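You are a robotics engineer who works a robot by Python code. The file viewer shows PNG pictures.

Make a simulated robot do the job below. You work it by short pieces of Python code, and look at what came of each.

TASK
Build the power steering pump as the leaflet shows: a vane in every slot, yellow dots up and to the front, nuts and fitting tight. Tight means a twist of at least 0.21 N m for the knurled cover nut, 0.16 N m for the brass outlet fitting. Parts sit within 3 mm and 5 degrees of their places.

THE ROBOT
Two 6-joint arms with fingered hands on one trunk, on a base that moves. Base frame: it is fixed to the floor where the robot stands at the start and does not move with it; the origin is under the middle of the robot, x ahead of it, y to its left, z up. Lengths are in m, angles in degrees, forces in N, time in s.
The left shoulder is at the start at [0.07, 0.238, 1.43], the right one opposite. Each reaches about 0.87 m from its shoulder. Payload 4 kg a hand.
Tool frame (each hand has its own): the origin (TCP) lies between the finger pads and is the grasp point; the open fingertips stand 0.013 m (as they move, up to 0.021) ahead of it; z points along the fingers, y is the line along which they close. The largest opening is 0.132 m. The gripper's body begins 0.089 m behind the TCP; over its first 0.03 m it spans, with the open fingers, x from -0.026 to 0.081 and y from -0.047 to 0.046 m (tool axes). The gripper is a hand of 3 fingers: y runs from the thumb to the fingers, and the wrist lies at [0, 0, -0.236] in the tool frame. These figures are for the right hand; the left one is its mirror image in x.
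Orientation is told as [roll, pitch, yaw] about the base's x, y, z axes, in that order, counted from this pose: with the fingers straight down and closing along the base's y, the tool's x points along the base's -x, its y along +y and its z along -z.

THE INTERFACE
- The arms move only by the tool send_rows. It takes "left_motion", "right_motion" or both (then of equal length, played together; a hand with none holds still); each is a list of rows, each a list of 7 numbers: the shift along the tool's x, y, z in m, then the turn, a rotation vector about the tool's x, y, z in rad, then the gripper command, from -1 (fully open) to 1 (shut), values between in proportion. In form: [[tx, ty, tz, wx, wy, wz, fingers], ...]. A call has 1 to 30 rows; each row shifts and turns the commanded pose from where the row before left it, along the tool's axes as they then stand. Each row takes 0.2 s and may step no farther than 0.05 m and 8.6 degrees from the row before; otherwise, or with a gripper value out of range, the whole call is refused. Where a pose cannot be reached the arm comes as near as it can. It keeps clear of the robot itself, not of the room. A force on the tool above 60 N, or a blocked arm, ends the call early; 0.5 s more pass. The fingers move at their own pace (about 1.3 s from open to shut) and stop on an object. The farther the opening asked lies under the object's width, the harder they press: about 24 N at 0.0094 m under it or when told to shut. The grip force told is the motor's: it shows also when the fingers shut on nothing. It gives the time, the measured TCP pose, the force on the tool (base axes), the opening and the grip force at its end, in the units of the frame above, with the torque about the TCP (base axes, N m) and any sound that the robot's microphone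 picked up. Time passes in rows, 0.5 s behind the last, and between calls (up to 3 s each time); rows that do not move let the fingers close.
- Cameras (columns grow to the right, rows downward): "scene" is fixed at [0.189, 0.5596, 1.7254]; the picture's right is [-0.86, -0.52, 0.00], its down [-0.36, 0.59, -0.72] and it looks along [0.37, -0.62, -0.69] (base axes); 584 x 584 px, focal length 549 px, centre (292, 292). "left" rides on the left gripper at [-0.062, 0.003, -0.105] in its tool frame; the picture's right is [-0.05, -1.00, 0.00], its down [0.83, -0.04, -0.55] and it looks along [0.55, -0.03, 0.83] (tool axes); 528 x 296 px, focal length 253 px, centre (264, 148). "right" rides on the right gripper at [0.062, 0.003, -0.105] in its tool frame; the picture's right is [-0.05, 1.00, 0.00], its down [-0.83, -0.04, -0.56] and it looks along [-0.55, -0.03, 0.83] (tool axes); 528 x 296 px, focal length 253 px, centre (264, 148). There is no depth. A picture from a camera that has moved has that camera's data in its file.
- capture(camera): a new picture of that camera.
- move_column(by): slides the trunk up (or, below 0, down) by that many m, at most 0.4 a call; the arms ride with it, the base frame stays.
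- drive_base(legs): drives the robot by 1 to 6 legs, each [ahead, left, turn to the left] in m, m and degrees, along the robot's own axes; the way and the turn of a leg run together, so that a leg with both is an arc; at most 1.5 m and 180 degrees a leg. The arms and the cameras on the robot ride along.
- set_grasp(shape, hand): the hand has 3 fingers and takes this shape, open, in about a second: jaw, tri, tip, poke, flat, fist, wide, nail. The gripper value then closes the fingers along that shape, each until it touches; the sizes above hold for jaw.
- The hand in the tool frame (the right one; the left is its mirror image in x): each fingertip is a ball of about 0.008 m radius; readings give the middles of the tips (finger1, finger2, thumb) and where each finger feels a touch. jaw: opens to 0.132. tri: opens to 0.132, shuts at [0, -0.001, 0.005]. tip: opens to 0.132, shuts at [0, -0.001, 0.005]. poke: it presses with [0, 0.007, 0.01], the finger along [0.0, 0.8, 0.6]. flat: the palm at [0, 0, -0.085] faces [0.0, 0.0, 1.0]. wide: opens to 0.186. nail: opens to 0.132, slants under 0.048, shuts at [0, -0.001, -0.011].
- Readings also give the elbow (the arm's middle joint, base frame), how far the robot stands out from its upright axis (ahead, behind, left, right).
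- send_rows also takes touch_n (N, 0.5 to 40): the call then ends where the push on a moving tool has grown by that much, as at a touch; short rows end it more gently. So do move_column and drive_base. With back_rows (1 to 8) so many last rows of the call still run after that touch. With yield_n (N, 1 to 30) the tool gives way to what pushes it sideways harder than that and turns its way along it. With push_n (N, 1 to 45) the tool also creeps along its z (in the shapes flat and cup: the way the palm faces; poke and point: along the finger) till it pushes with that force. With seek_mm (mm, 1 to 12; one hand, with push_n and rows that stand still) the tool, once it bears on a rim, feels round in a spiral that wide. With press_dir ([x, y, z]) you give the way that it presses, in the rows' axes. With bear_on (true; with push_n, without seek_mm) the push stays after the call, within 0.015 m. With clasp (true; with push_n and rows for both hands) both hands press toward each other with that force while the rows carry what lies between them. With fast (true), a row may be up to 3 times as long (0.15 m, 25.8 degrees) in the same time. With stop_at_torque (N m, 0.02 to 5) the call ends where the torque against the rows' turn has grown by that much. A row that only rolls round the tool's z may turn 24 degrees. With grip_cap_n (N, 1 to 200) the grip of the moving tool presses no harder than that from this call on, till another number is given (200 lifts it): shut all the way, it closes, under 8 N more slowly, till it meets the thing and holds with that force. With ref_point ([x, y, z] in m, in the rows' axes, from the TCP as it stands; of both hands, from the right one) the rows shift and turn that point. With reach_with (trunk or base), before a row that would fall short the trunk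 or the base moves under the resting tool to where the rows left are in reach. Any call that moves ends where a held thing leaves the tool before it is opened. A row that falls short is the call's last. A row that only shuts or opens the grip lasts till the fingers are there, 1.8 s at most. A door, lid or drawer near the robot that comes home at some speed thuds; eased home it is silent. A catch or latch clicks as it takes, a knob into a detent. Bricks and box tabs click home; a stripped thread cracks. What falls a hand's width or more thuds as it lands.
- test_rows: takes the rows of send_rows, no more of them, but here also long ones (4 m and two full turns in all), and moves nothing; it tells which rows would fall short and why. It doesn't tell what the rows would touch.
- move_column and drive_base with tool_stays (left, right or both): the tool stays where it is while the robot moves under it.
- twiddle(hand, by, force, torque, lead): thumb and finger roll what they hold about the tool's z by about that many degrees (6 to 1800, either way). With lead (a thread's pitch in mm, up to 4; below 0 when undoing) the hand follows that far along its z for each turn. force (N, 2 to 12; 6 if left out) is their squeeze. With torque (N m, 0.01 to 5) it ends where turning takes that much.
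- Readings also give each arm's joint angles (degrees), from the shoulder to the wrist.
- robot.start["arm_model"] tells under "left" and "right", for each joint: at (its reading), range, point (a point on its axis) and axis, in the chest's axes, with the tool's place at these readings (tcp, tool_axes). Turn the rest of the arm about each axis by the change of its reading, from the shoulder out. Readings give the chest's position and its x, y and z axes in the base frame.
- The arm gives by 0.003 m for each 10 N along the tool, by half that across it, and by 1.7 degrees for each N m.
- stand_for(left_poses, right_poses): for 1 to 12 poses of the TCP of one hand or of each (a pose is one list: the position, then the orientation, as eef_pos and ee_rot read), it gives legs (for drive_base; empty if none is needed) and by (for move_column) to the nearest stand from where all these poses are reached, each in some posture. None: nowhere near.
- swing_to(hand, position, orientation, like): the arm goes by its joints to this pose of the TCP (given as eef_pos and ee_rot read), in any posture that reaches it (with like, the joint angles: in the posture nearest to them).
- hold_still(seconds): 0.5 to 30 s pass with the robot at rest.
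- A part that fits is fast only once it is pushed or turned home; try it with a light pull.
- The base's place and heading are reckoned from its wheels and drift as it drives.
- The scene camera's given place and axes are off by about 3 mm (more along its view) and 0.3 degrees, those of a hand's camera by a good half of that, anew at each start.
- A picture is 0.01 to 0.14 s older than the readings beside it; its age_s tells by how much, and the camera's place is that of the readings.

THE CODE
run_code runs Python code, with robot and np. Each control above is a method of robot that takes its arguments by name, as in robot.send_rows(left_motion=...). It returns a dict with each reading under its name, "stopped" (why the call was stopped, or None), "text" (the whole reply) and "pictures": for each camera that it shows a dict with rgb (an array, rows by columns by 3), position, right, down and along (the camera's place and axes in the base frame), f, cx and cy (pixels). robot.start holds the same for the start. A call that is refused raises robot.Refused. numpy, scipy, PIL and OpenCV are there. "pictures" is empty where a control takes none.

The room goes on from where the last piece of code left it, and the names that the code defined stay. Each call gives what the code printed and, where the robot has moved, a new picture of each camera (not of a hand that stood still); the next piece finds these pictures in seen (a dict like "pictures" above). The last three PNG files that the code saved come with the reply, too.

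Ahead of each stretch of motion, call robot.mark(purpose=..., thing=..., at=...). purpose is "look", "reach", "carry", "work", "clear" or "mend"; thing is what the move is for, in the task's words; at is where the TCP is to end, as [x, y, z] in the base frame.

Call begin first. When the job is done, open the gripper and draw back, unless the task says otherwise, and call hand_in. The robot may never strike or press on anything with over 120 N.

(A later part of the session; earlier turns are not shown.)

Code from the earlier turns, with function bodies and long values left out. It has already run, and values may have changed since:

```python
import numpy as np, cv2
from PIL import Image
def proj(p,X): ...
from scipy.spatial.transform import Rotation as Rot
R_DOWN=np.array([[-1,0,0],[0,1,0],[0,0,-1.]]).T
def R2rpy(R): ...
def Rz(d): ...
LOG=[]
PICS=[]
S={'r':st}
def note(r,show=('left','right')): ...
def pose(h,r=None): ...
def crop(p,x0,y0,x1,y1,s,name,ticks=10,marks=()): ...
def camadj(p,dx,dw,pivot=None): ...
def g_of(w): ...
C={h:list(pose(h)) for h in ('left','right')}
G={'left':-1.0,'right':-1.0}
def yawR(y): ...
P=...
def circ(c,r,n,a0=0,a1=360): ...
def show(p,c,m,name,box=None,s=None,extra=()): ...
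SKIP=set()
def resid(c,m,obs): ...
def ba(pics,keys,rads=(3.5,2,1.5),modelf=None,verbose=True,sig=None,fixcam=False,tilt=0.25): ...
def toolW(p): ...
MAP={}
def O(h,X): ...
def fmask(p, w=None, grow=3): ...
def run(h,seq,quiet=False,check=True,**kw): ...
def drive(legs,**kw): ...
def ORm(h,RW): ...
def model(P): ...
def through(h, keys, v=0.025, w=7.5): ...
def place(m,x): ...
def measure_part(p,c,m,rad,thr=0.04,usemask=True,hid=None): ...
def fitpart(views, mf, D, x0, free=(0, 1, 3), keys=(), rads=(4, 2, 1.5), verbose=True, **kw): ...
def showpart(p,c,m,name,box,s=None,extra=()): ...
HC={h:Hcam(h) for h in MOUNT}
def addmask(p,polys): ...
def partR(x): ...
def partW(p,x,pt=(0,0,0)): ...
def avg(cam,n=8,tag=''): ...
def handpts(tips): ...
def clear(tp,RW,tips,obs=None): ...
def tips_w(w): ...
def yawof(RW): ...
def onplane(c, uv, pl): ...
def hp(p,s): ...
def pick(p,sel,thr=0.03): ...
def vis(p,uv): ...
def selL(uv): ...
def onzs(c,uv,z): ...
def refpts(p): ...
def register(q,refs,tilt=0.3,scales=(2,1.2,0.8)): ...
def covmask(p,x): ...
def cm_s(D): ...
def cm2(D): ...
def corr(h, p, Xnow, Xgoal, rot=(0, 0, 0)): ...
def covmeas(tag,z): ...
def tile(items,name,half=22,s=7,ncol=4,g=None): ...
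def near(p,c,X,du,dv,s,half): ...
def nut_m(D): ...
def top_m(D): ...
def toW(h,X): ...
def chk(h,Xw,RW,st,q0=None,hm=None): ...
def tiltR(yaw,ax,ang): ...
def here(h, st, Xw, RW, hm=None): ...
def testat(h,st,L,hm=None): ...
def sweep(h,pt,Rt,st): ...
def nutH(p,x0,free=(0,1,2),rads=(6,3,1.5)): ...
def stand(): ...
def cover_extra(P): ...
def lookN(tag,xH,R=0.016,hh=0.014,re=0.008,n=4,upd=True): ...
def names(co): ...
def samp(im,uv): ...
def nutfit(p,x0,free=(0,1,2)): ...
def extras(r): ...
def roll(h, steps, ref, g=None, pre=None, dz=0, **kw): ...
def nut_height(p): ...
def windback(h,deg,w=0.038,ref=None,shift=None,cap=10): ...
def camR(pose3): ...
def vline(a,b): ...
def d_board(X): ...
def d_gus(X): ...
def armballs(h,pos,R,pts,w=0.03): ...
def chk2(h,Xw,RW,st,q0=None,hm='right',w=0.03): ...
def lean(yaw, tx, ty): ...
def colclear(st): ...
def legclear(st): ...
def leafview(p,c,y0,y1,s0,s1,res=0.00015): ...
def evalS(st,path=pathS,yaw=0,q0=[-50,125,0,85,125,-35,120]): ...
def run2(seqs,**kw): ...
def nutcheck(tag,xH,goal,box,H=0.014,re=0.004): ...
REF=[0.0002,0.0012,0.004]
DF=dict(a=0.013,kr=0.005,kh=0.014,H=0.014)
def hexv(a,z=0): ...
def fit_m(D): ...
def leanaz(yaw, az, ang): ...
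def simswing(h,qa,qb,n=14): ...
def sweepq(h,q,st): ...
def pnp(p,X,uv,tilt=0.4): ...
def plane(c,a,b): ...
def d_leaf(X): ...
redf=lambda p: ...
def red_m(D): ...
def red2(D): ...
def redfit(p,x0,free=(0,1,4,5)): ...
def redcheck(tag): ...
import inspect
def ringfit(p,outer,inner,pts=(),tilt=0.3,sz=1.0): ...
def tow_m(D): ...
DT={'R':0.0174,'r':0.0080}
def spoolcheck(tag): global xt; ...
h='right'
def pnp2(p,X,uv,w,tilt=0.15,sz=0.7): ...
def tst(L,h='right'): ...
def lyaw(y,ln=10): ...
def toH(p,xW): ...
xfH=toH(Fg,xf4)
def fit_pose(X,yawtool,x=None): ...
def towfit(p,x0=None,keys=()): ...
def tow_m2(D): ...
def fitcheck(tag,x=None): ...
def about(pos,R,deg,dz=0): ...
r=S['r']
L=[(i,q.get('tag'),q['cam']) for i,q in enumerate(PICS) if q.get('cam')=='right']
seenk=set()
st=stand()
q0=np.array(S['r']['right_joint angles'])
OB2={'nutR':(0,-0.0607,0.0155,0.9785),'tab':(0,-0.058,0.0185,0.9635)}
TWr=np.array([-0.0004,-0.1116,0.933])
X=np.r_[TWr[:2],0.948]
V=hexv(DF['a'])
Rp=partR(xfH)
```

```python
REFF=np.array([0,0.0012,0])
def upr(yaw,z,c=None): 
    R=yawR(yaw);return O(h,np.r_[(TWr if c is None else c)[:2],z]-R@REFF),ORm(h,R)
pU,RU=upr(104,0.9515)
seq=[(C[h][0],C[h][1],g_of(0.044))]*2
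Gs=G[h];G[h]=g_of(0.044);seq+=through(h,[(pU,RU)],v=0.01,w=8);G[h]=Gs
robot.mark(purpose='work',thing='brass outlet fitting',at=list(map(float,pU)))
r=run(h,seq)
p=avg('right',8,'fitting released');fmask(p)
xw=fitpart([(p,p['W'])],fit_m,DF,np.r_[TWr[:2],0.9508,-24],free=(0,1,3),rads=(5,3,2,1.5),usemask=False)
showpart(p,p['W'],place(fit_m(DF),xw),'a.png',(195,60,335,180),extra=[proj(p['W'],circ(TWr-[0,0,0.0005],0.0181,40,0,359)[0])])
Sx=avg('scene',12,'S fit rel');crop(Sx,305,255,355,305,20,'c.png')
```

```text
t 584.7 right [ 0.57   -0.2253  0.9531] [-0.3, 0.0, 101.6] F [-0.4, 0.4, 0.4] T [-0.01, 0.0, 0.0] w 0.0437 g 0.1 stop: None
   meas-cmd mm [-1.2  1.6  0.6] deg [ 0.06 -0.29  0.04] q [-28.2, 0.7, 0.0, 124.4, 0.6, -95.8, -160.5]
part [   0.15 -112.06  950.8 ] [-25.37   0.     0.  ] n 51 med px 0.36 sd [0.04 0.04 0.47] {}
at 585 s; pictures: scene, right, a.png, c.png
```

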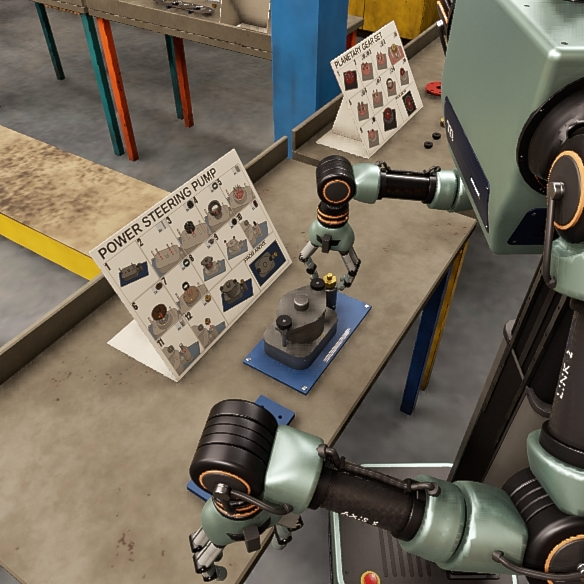

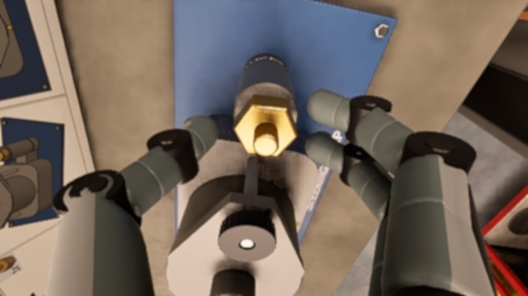

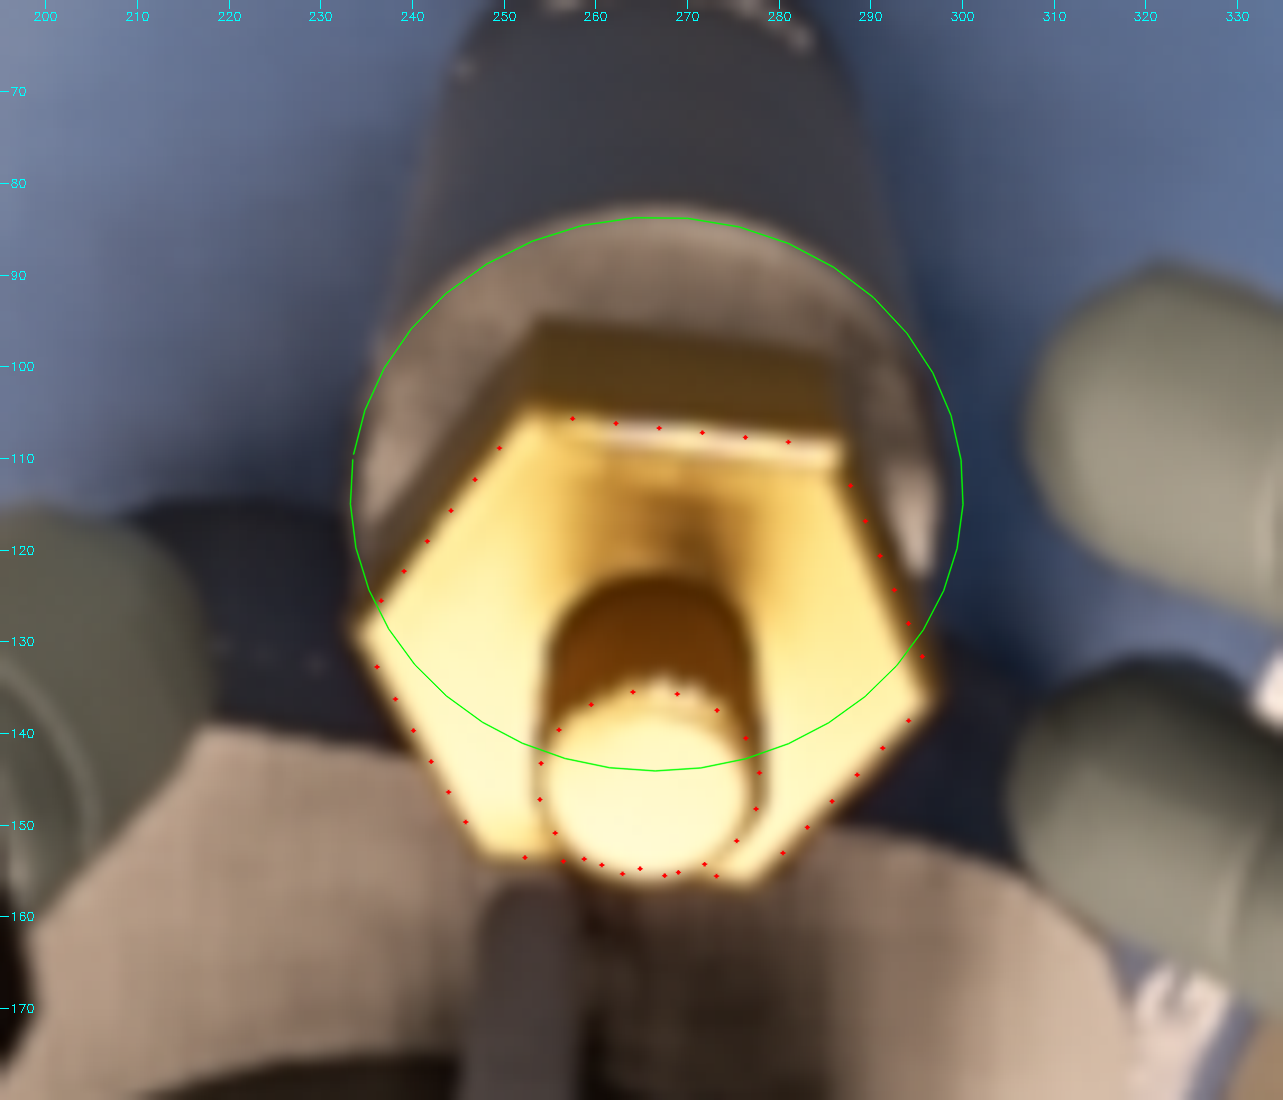

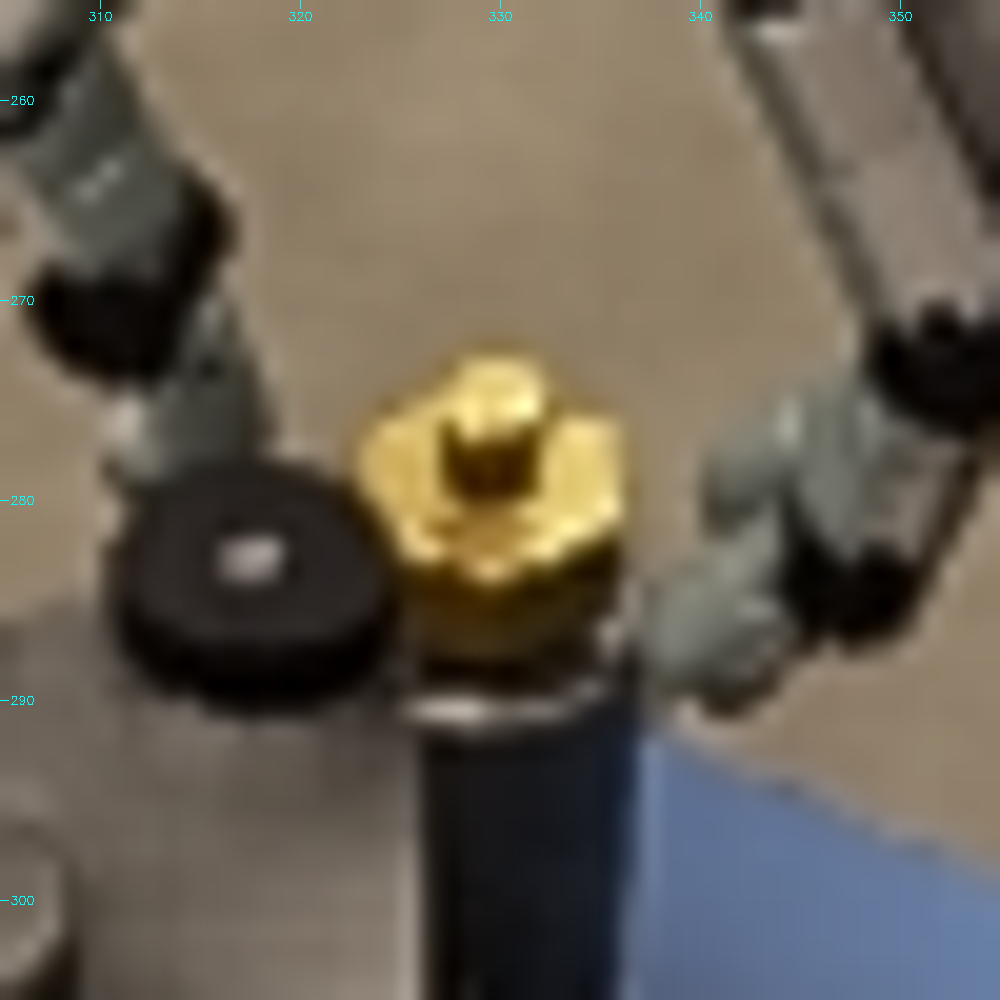

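```python
Cb=[C['right'][0].copy(),C['right'][1].copy()];pb=pose('right')[0].copy();xw_b=xw.copy()
robot.mark(purpose='work',thing='brass outlet fitting',at=list(map(float,C['right'][0])))
r=drive([[-0.05,0.0,15.0]],tool_stays='right',touch_n=6)
print(r['right_joint angles'],(pose('right')[0]-pb)*1000)
p=avg('right',8,'after base turn');fmask(p)
xw=fitpart([(p,p['W'])],fit_m,DF,xw_b,free=(0,1,3),rads=(8,5,3,2,1.5),usemask=False)
showpart(p,p['W'],place(fit_m(DF),xw),'a.png',(195,60,335,180),extra=[proj(p['W'],circ(TWr-[0,0,0.0005],0.0181,40,0,359)[0])])
```

```text
base [0.1817, -0.1814, 45.9] chest [0.1831, -0.1835, 1.4828] stop None
t 587.6 left [0.2079 0.3414 1.0369] [0.3, -0.1, -25.1] F [-0.7, -0.1, 0.0] T [-0.02, 0.02, 0.0] w 0.0592 g 0.1 stop: None
t 587.6 right [ 0.5691 -0.2236  0.9531] [0.2, -0.1, 102.0] F [0.3, -0.6, 0.3] T [0.0, 0.0, -0.02] w 0.0437 g 0.0 stop: None
[-33.8, 25.2, 0.0, 125.1, 20.9, -88.7, -132.0] [-0.9  1.7  0. ]
part [  -1.21 -106.18  950.8 ] [-24.51   0.     0.  ] n 52 med px 0.61 sd [0.04 0.06 0.54] {}
at 588 s; pictures: scene, left, a.png
```

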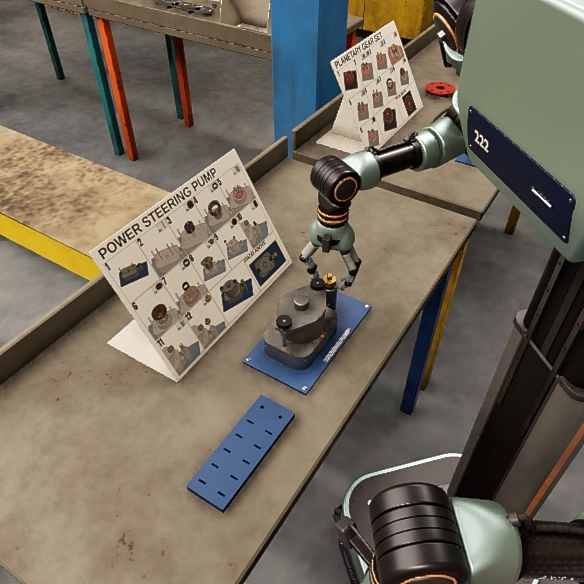

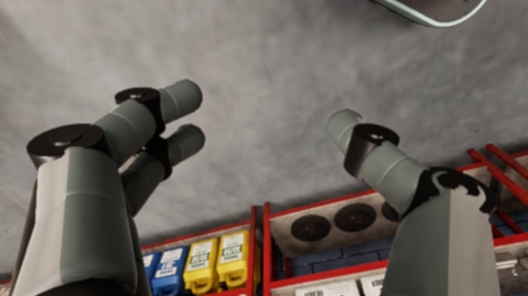

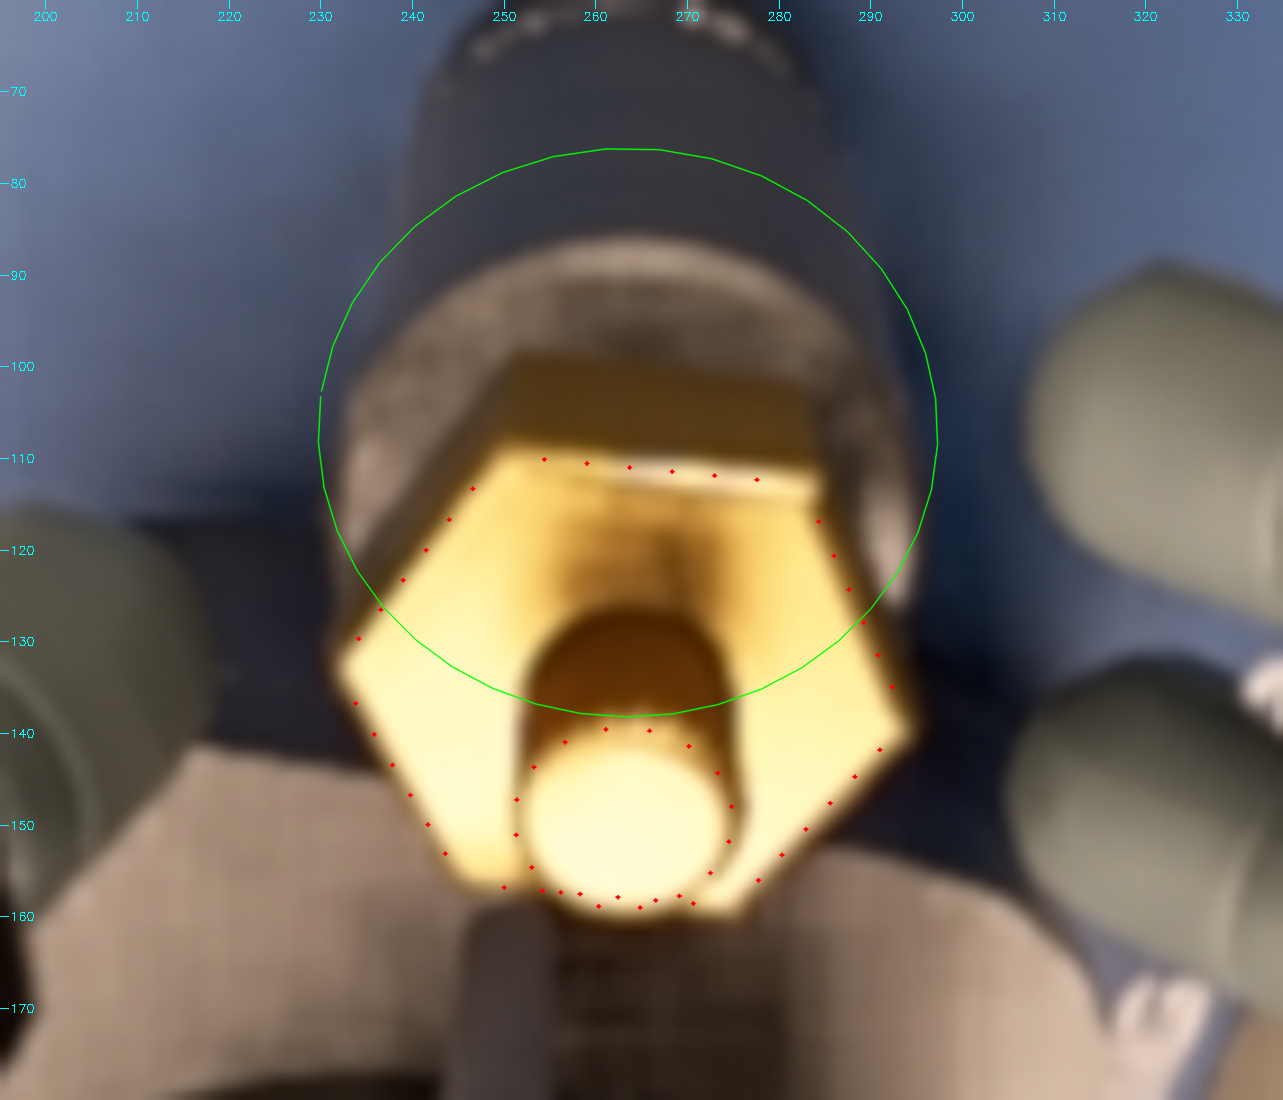

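```python
def axisH(p,yawguess=None,zguess=None,show_=True,x0=(0,0.001)):
    zT=0.933-(p['C'][0][2]-MAP['right'][1][2]);c=HC['right']
    p['mask0']=p['mask'].copy()
    zg=(0.9508 if zguess is None else zguess)-0.933+zT
    addmask(p,[np.r_[proj(c,circ((x0[0],x0[1],zg),0.0168,40)[0]),proj(c,circ((x0[0],x0[1],zg-0.012),0.0158,40)[0])]])
    xt=fitpart([(p,c)],tow_m2,dict(DT),[x0[0],x0[1],zT],free=(0,1),rads=(5,3,2,1.5),verbose=False)
    best=None
    for yg in ([yawguess] if yawguess is not None else range(-30,30,10)):
        x=fitpart([(p,c)],fit_m,dict(DF),[xt[0],xt[1],zg,yg],free=(1,2,3),rads=(4,2,1.5),usemask=False,verbose=False)
        m=place(fit_m(DF),x);o=measure_part(p,c,m,1.5,usemask=False);rs=resid(c,m,o)*.25;sc=(np.abs(rs)<1).sum()
        if best is None or sc>best[0]: best=(sc,x)
    x=best[1];top=x[2]-zT+0.933
    print('axis H',(xt[:2]*1000).round(2),'hex y',round(x[1]*1000,2),'hex top W %.2f'%(top*1000),'phase %.1f'%((x[3]+90+30)%60-30),'n',best[0])
    if show_: showpart(p,c,place(fit_m(DF),x),'a.png',(205,65,325,175),s=8,extra=[proj(c,circ(xt[:3]-[0,0,0.0005],0.0181,40,0,359)[0])])
    return xt,x,top
pa=p
p0=[q for q in PICS if q.get('tag')=='fitting released'][-1];fmask(p0);axisH(p0,show_=False)
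fmask(p);xt,x,top=axisH(p,x0=(0.002,0))
# refresh the map: heading from the plate edges, place from the tower
p['W']=camadj(p['W'],np.r_[TWr[:2]-partW(p,np.r_[xt[:3],0,0,0])[0][:2],0],np.zeros(3));p.pop('W0',None);p['skip']=set(SKIP)
W_=p['W'];ba([p],[],rads=(3,2,1.5),tilt=0.15);print(R2rpy(toolW(p)[1]));show(p,p['W'],model(P),'b.png',box=(130,0,420,296))
```

```text
axis H [-0.4   1.06] hex y 0.75 hex top W 950.51 phase 20.7 n 39
axis H [ 1.5  -0.36] hex y -0.59 hex top W 951.25 phase 20.8 n 38
after base turn n 67 med px 0.12 pos [  11.78 -175.33 1057.88] d [-0.9 -1.3  0.8] rot [-0.05 -0.07 -0.71] sd [0.16 0.2  0.18]
[  0.1468  -0.0319 103.7366]
at 588 s; pictures: a.png, b.png
```

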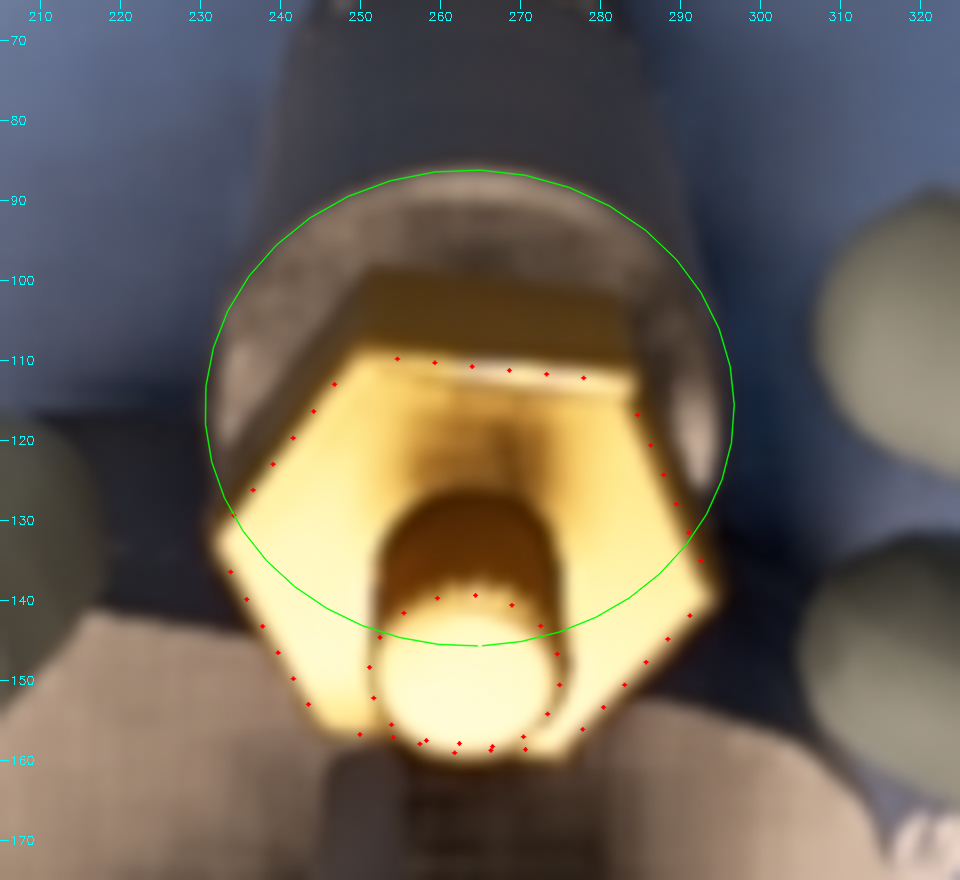

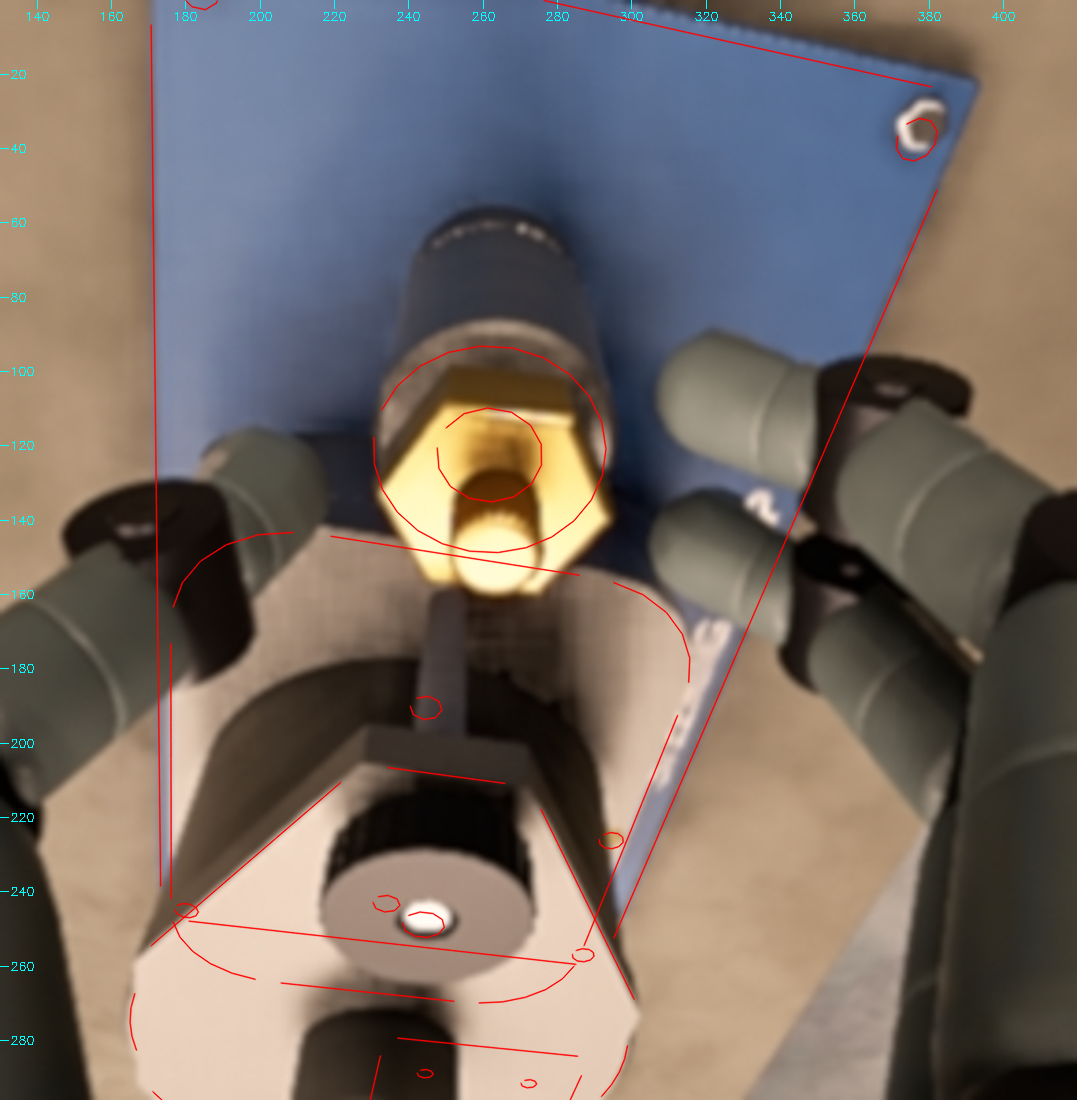

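```python
for l in LOG:
    t=l['time_s']
    for hh in('right','left'):
        if abs(l[hh+'_torque'][2])>0.045 and t>380 and l[hh+'_gripper_force']>3: print(t,hh,l[hh+'_joint angles'][6],l[hh+'_torque'],l[hh+'_gripper_force'],l[hh+'_ft_force'],l['stopped'] and l['stopped'][:110])
print(REF)
```

```text
410.2 right 166.1 [-0.01, -0.02, 0.06] 10.0 [0.3, 0.0, -0.6] None
425.3 right 75.5 [0.0, 0.01, 0.22] 23.5 [0.4, 1.9, 0.2] stopped in row 10 (right hand): the torque grew by the amount asked; the commanded pose is now the measured on
494.9 left -88.3 [0.0, 0.02, 0.08] 14.1 [1.2, -1.4, -0.5] stopped in row 23 (left hand): the torque grew by the amount asked; the commanded pose is now the measured one
495.5 left -88.2 [0.0, 0.03, 0.1] 23.8 [0.8, -0.8, 0.4] None
496.7 left -92.6 [-0.02, 0.01, 0.28] 24.0 [1.6, -1.3, -0.5] stopped in row 4 (left hand): the torque grew by the amount asked; the commanded pose is now the measured one
518.7 left 143.6 [0.0, 0.01, -0.05] 3.2 [-0.1, 1.0, 0.3] None
[0.0002, 0.0012, 0.004]
at 588 s; pictures: none, as the robot has not moved
```

```python
th=yawof(C[h][1])-103.75;Xax=C[h][0]+(C[h][1]@R_DOWN)@np.r_[xt[:2],0]
MAP['right']=(th,np.r_[(Xax-Rz(th)@TWr)[:2],MAP['right'][1][2]]);print(MAP['right'])
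YAW=[103.75];ZC=[C[h][0][2]-MAP['right'][1][2]];TOT=[54.0]
RF_=[0,0.0012,0.0]
def back(to=137,shiftH=(0,0,0),cap=8,w=0.036,isopen=False):
    d=to-YAW[0];rest=d-15;n=int(np.ceil(rest/24));st=([] if isopen else [0])+[-8]+[-rest/n]*n+[-7,0,0];k=0 if isopen else 1
    rows=[[0,0,0,0,0,float(np.radians(a)),g_of(w)] for a in st];rows[-1][6]=1.0
    rows[k][:3]=[float(a) for a in R_DOWN@np.array(shiftH)]
    R=C[h][1].copy();r=note(robot.send_rows(right_motion=rows,ref_point=RF_,grip_cap_n=cap));G[h]=1.0
    R=R@Rot.from_rotvec([0,0,-np.radians(d)]).as_matrix();YAW[0]=to;ZC[0]+=shiftH[2]
    C[h]=[np.r_[pose(h)[0][:2],ZC[0]+MAP[h][1][2]],R]
    assert not r['stopped'],r['text'];return r
def stroke(to=58,steps=None,tq=0.10,**kw):
    d=YAW[0]-to;steps=steps or [d*f for f in (0.11,0.25,0.28,0.25,0.11)]
    y0=yawof(pose(h)[1]);R=C[h][1].copy()
    r=note(robot.send_rows(right_motion=[[0,0,0,0,0,float(np.radians(a)),1.0] for a in steps],ref_point=RF_,stop_at_torque=tq,**kw))
    a=sum(steps) if not r['stopped'] else (y0-yawof(pose(h)[1])+180)%360-180
    YAW[0]-=a;TOT[0]+=a;C[h]=[np.r_[pose(h)[0][:2],ZC[0]+MAP[h][1][2]],R@Rot.from_rotvec([0,0,np.radians(a)]).as_matrix()]
    print('t',r['time_s'],'tot %.0f yaw %.1f'%(TOT[0],YAW[0]),'j7',r['right_joint angles'][6],'z',r['right_eef_pos'][2],'F',r['right_ft_force'],'T',r['right_torque'],'g',r['right_gripper_force'],'w',r['right_grip_width'],'STOP' if r['stopped'] else '',extras(r));return r
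def peek(tag,zg,show_=True):
    p=avg('right',6,tag);fmask(p);return (p,*axisH(p,zguess=zg,show_=show_))
robot.mark(purpose='work',thing='brass outlet fitting',at=list(map(float,O(h,np.r_[TWr[:2],0.946]))))
r=back(137,(0.0013,-0.0017,-0.0010),isopen=True);print(r['right_joint angles'],r['right_ft_force'],r['right_torque'],r['right_fingertips'],r.get('right_touch'))
p,xt,x,top=peek('fit grip 2',0.9508);crop(p,100,30,430,296,3.5,'b.png',ticks=20)
```

```text
(np.float64(-1.75), array([ 0.573 , -0.1105,  0.001 ]))
[-33.3, 24.2, 0.0, 124.8, 20.0, -89.0, -165.8] [0.8, -0.2, 0.9] [0.01, 0.04, 0.03] [[0.0117, 0.0195, 0.0049], [-0.0126, 0.0183, 0.0062], [0.0003, -0.0192, 0.0043]] [[0.0073, 0.0128, 0.0039], [-0.0077, 0.0135, 0.006], [0.0004, -0.0119, 0.0041]]
axis H [0.41 1.  ] hex y 0.89 hex top W 950.50 phase -11.4 n 48
at 590 s; pictures: scene, right, a.png, b.png
```

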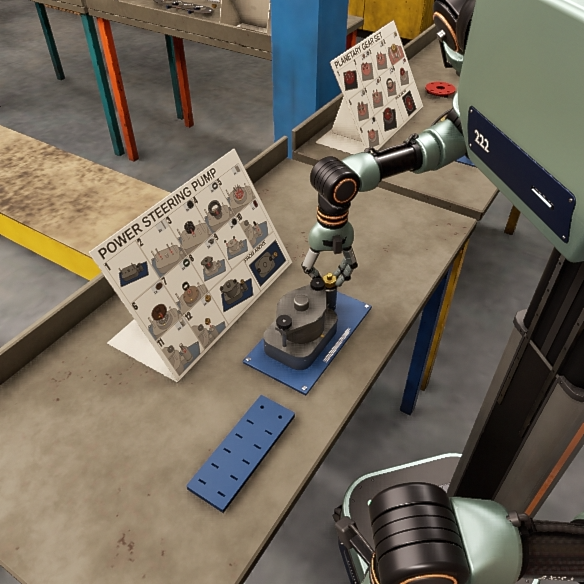

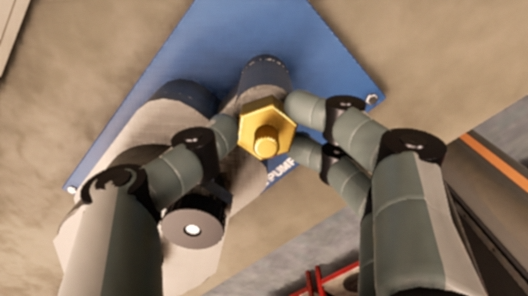

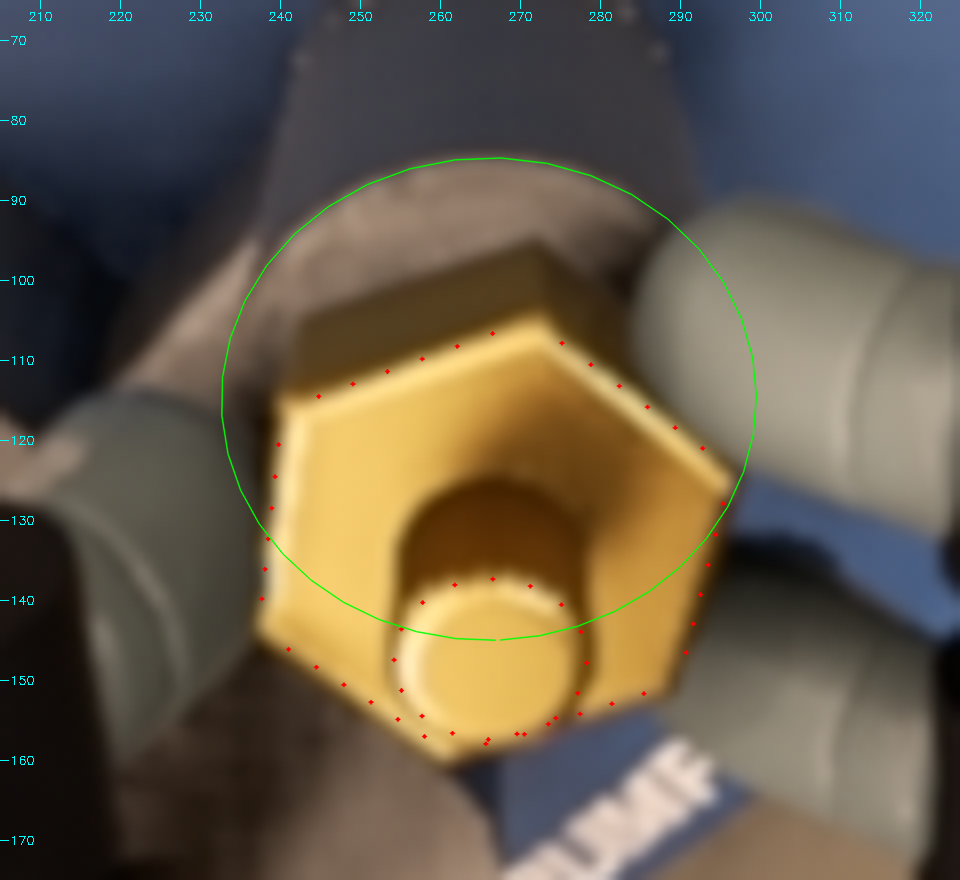

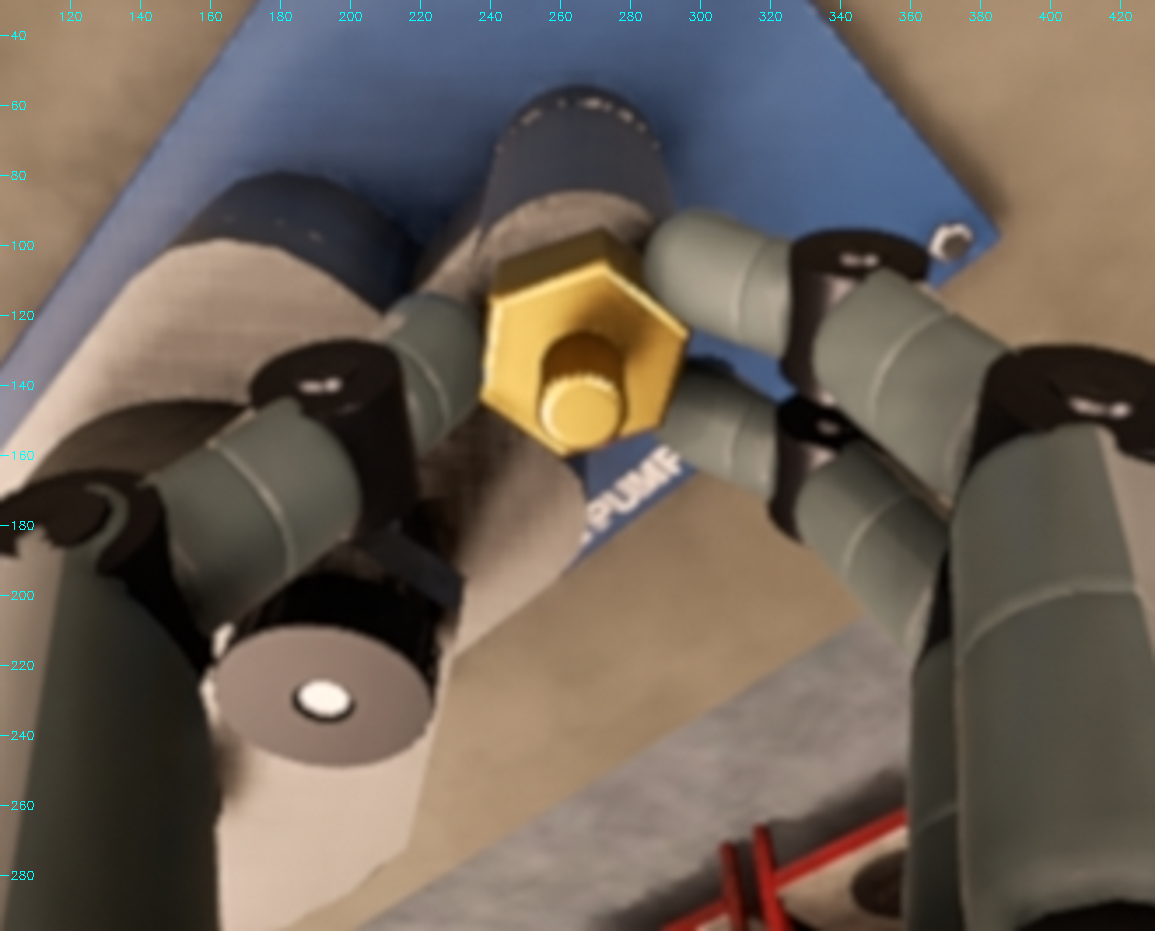

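```python
r=stroke(59)
p,xt,x,top=peek('fit stroke 2',0.9505);crop(p,100,30,430,296,3.5,'b.png',ticks=20);print(r['right_fingertips'],r.get('right_touch'))
```

```text
t 591.5 tot 132 yaw 59.0 j7 -87.8 z 0.9519 F [-0.1, -0.6, -0.1] T [0.01, -0.02, 0.04] g 8.3 w 0.0197  ["right joints allow a turn about the tool's z of: [260.0, -80.0]"]
axis H [0.45 0.86] hex y 0.87 hex top W 950.61 phase -11.4 n 42
[[0.0117, 0.0179, 0.005], [-0.0126, 0.0183, 0.0062], [0.0003, -0.0192, 0.0043]] [[0.0081, 0.0133, 0.0053], [-0.0086, 0.0133, 0.0053], [-0.0001, -0.0119, 0.0041]]
at 592 s; pictures: scene, right, a.png, b.png
```

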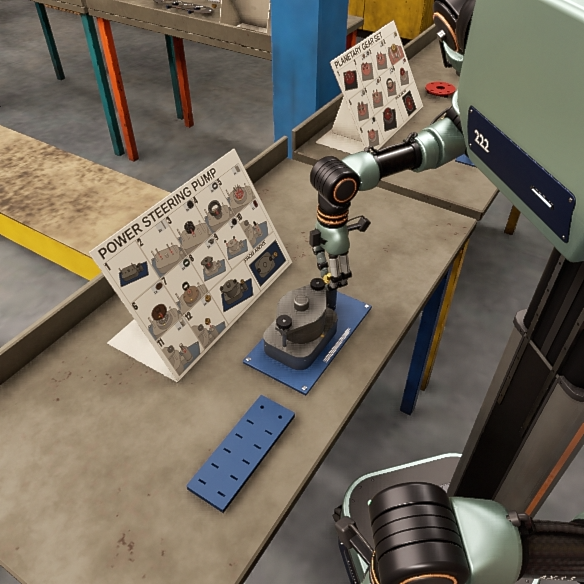

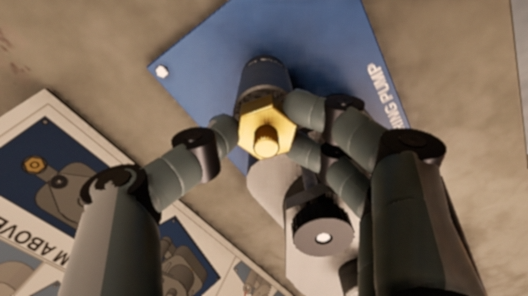

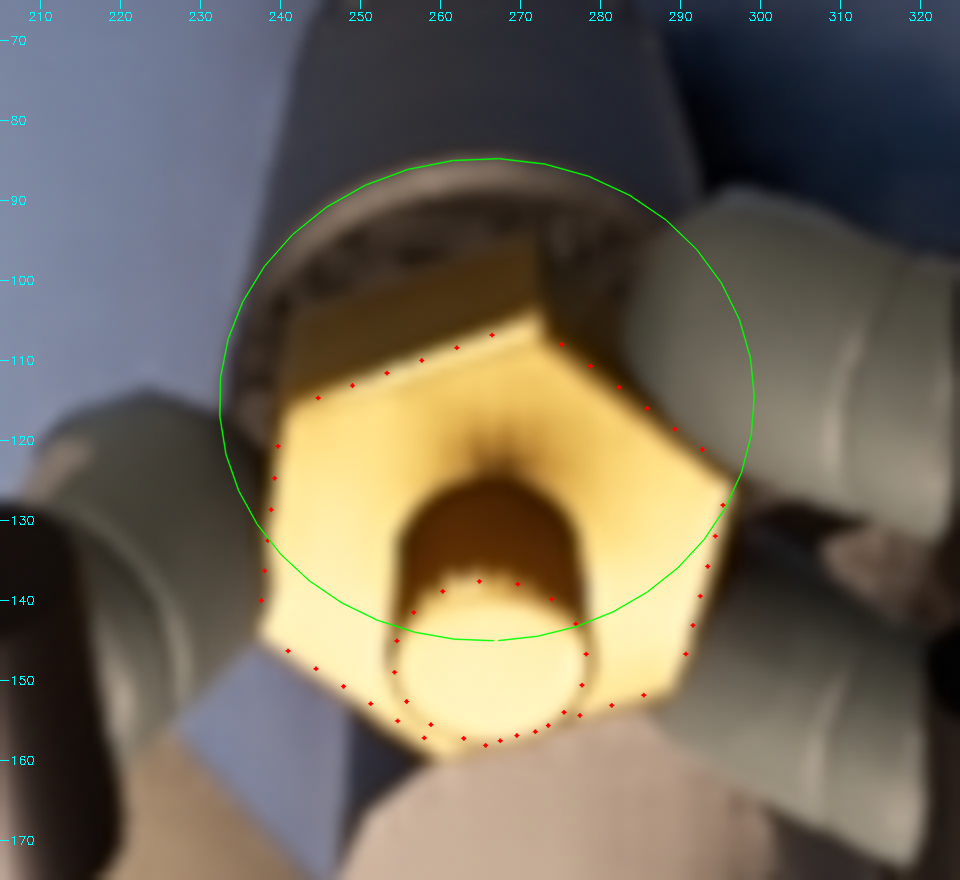

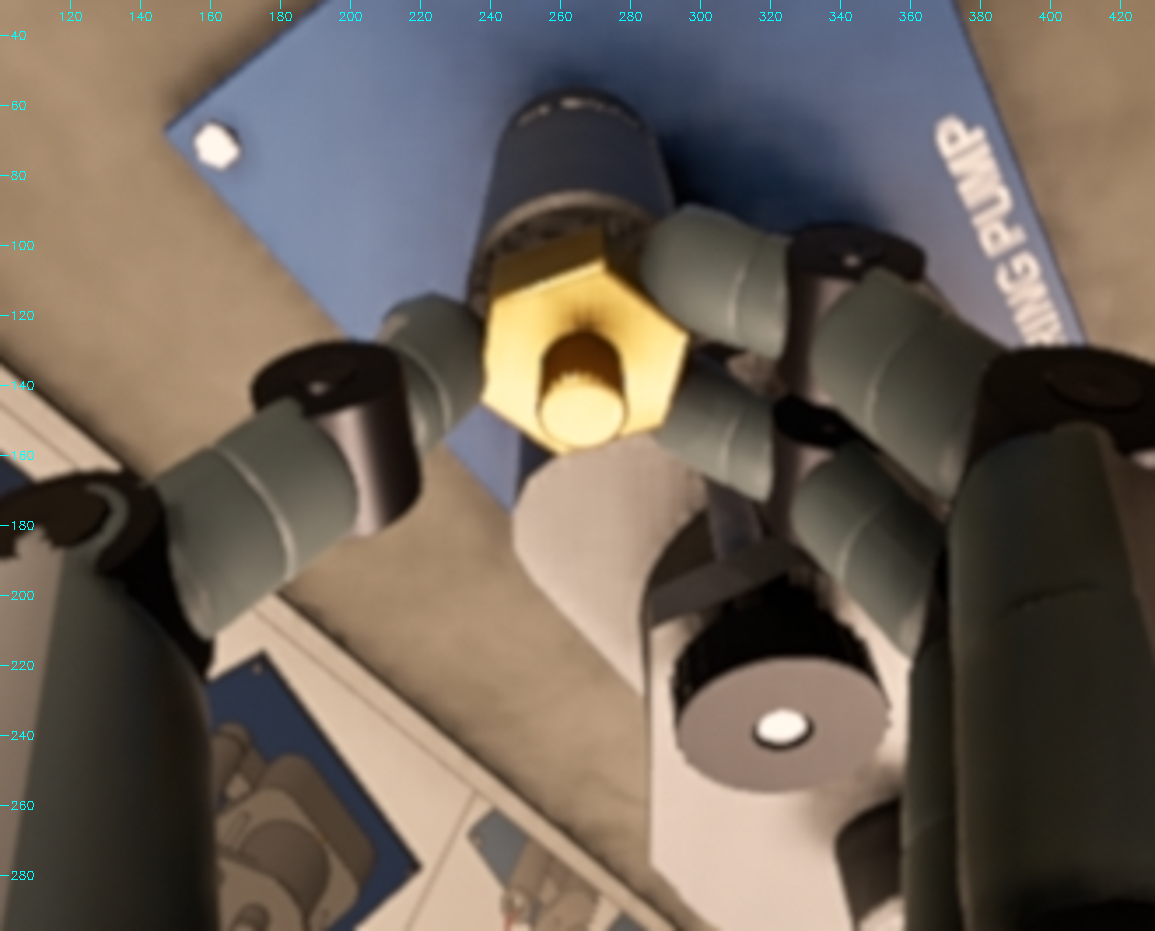

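```python
HIST=[(TOT[0],top)];last=(xt,top)
def cycles(n,dzs=-0.0003,tq=0.10,steps=None):
    global last,p
    for i in range(n):
        xt,top=last
        e=np.r_[xt[0]-0.0002,xt[1]-0.0011];e=e*0.7 if np.hypot(*e)>0.0008 else e*0;e=np.clip(e,-0.001,0.001)
        dz=max(dzs,0.9466-ZC[0])
        r=back(137,(e[0],e[1],dz));
        assert r['right_gripper_force']>4 and r['right_grip_width']>0.015,r['text']
        r=stroke(59,tq=tq,steps=steps)
        p,xt,x,top=peek('fit stroke',top+dzs);last=(xt,top);HIST.append((TOT[0],top))
        if r['stopped']: break
    return r
r=cycles(4)
```

```text
t 597.0 tot 210 yaw 59.0 j7 -87.8 z 0.9512 F [-0.5, -0.3, -2.7] T [0.03, 0.02, 0.01] g 7.9 w 0.0209  ["right joints allow a turn about the tool's z of: [260.0, -80.0]"]
axis H [0.06 0.66] hex y 0.65 hex top W 950.73 phase -29.9 n 44
t 602.5 tot 288 yaw 59.0 j7 -87.5 z 0.9516 F [-2.3, -1.1, 0.2] T [-0.02, 0.05, 0.03] g 7.8 w 0.0194  ["right joints allow a turn about the tool's z of: [260.0, -80.0]"]
axis H [-0.41  0.73] hex y 0.64 hex top W 949.66 phase 14.1 n 48
t 607.6 tot 366 yaw 59.0 j7 -87.8 z 0.9516 F [-2.5, -1.4, 0.5] T [-0.01, 0.01, 0.04] g 7.7 w 0.0218  ["right joints allow a turn about the tool's z of: [260.0, -80.0]"]
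axis H [-0.76  0.45] hex y 0.25 hex top W 949.72 phase -3.0 n 39
t 612.7 tot 444 yaw 59.0 j7 -87.7 z 0.9512 F [-0.7, -1.3, 0.7] T [-0.02, 0.0, 0.06] g 8.4 w 0.0202  ["right joints allow a turn about the tool's z of: [260.0, -80.0]"]
axis H [0.77 0.56] hex y 0.43 hex top W 949.77 phase -19.2 n 49
at 613 s; pictures: scene, a.png
```

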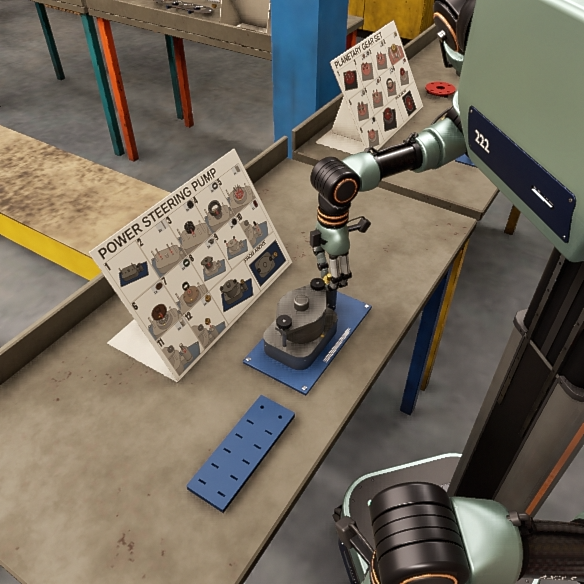

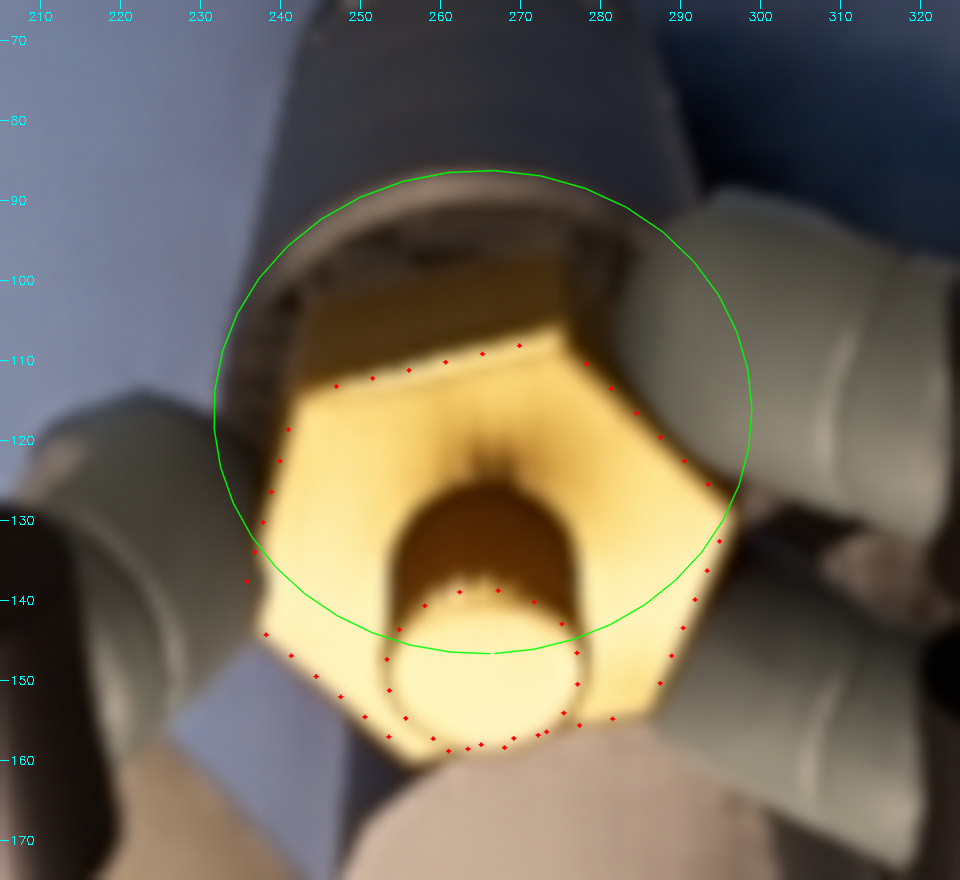

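```python
def cycles(n,dzs=-0.00026,tq=0.10,steps=None,every=3):
    global last,p
    fresh=True
    for i in range(n):
        xt,top=last
        e=np.r_[xt[0]-0.0002,xt[1]-0.0010];e=e*0.6 if (fresh and np.hypot(*e)>0.0008) else e*0;e=np.clip(e,-0.001,0.001);fresh=False
        dz=max(dzs,0.9462-ZC[0])
        r=back(137,(e[0],e[1],dz))
        assert r['right_gripper_force']>4 and r['right_grip_width']>0.015,r['text']
        r=stroke(59,tq=tq,steps=steps)
        hot=r['stopped'] or abs(r['right_torque'][2])>0.085 or np.linalg.norm(r['right_ft_force'])>6
        if hot or (i+1)%every==0 or i==n-1:
            p,xt,x,top=peek('fit stroke',top+dzs*every);last=(xt,top);HIST.append((TOT[0],top));fresh=True
        if hot: break
    return r
r=cycles(6);print(ZC)
```

```text
t 617.8 tot 522 yaw 59.0 j7 -87.4 z 0.9498 F [-1.3, -0.8, 1.0] T [-0.02, 0.01, 0.01] g 7.6 w 0.0204  ["right joints allow a turn about the tool's z of: [260.0, -80.0]"]
t 622.8 tot 600 yaw 59.0 j7 -87.7 z 0.9504 F [-2.0, -2.5, -0.6] T [0.0, 0.01, 0.04] g 7.7 w 0.02  ["right joints allow a turn about the tool's z of: [260.0, -80.0]"]
t 628.3 tot 678 yaw 59.0 j7 -87.7 z 0.9501 F [-1.1, -1.9, -1.3] T [-0.04, -0.01, 0.06] g 7.2 w 0.0201  ["right joints allow a turn about the tool's z of: [260.0, -80.0]"]
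axis H [0.94 0.88] hex y 0.88 hex top W 948.41 phase -8.1 n 44
t 633.3 tot 756 yaw 59.0 j7 -87.6 z 0.9489 F [-2.2, -4.5, 0.2] T [-0.04, 0.02, 0.03] g 7.8 w 0.0216  ["right joints allow a turn about the tool's z of: [260.0, -80.0]"]
t 639.0 tot 834 yaw 59.0 j7 -87.9 z 0.9489 F [0.5, -1.2, 0.0] T [0.05, 0.01, 0.02] g 7.6 w 0.0207  ["right joints allow a turn about the tool's z of: [260.0, -80.0]"]
t 644.8 tot 912 yaw 59.0 j7 -87.6 z 0.9501 F [0.1, -0.7, -0.5] T [-0.02, -0.01, -0.01] g 7.7 w 0.0208  ["right joints allow a turn about the tool's z of: [260.0, -80.0]"]
axis H [0.3  1.56] hex y 1.47 hex top W 947.53 phase -1.5 n 41
[np.float64(0.9483872786096008)]
at 645 s; pictures: scene, a.png
```

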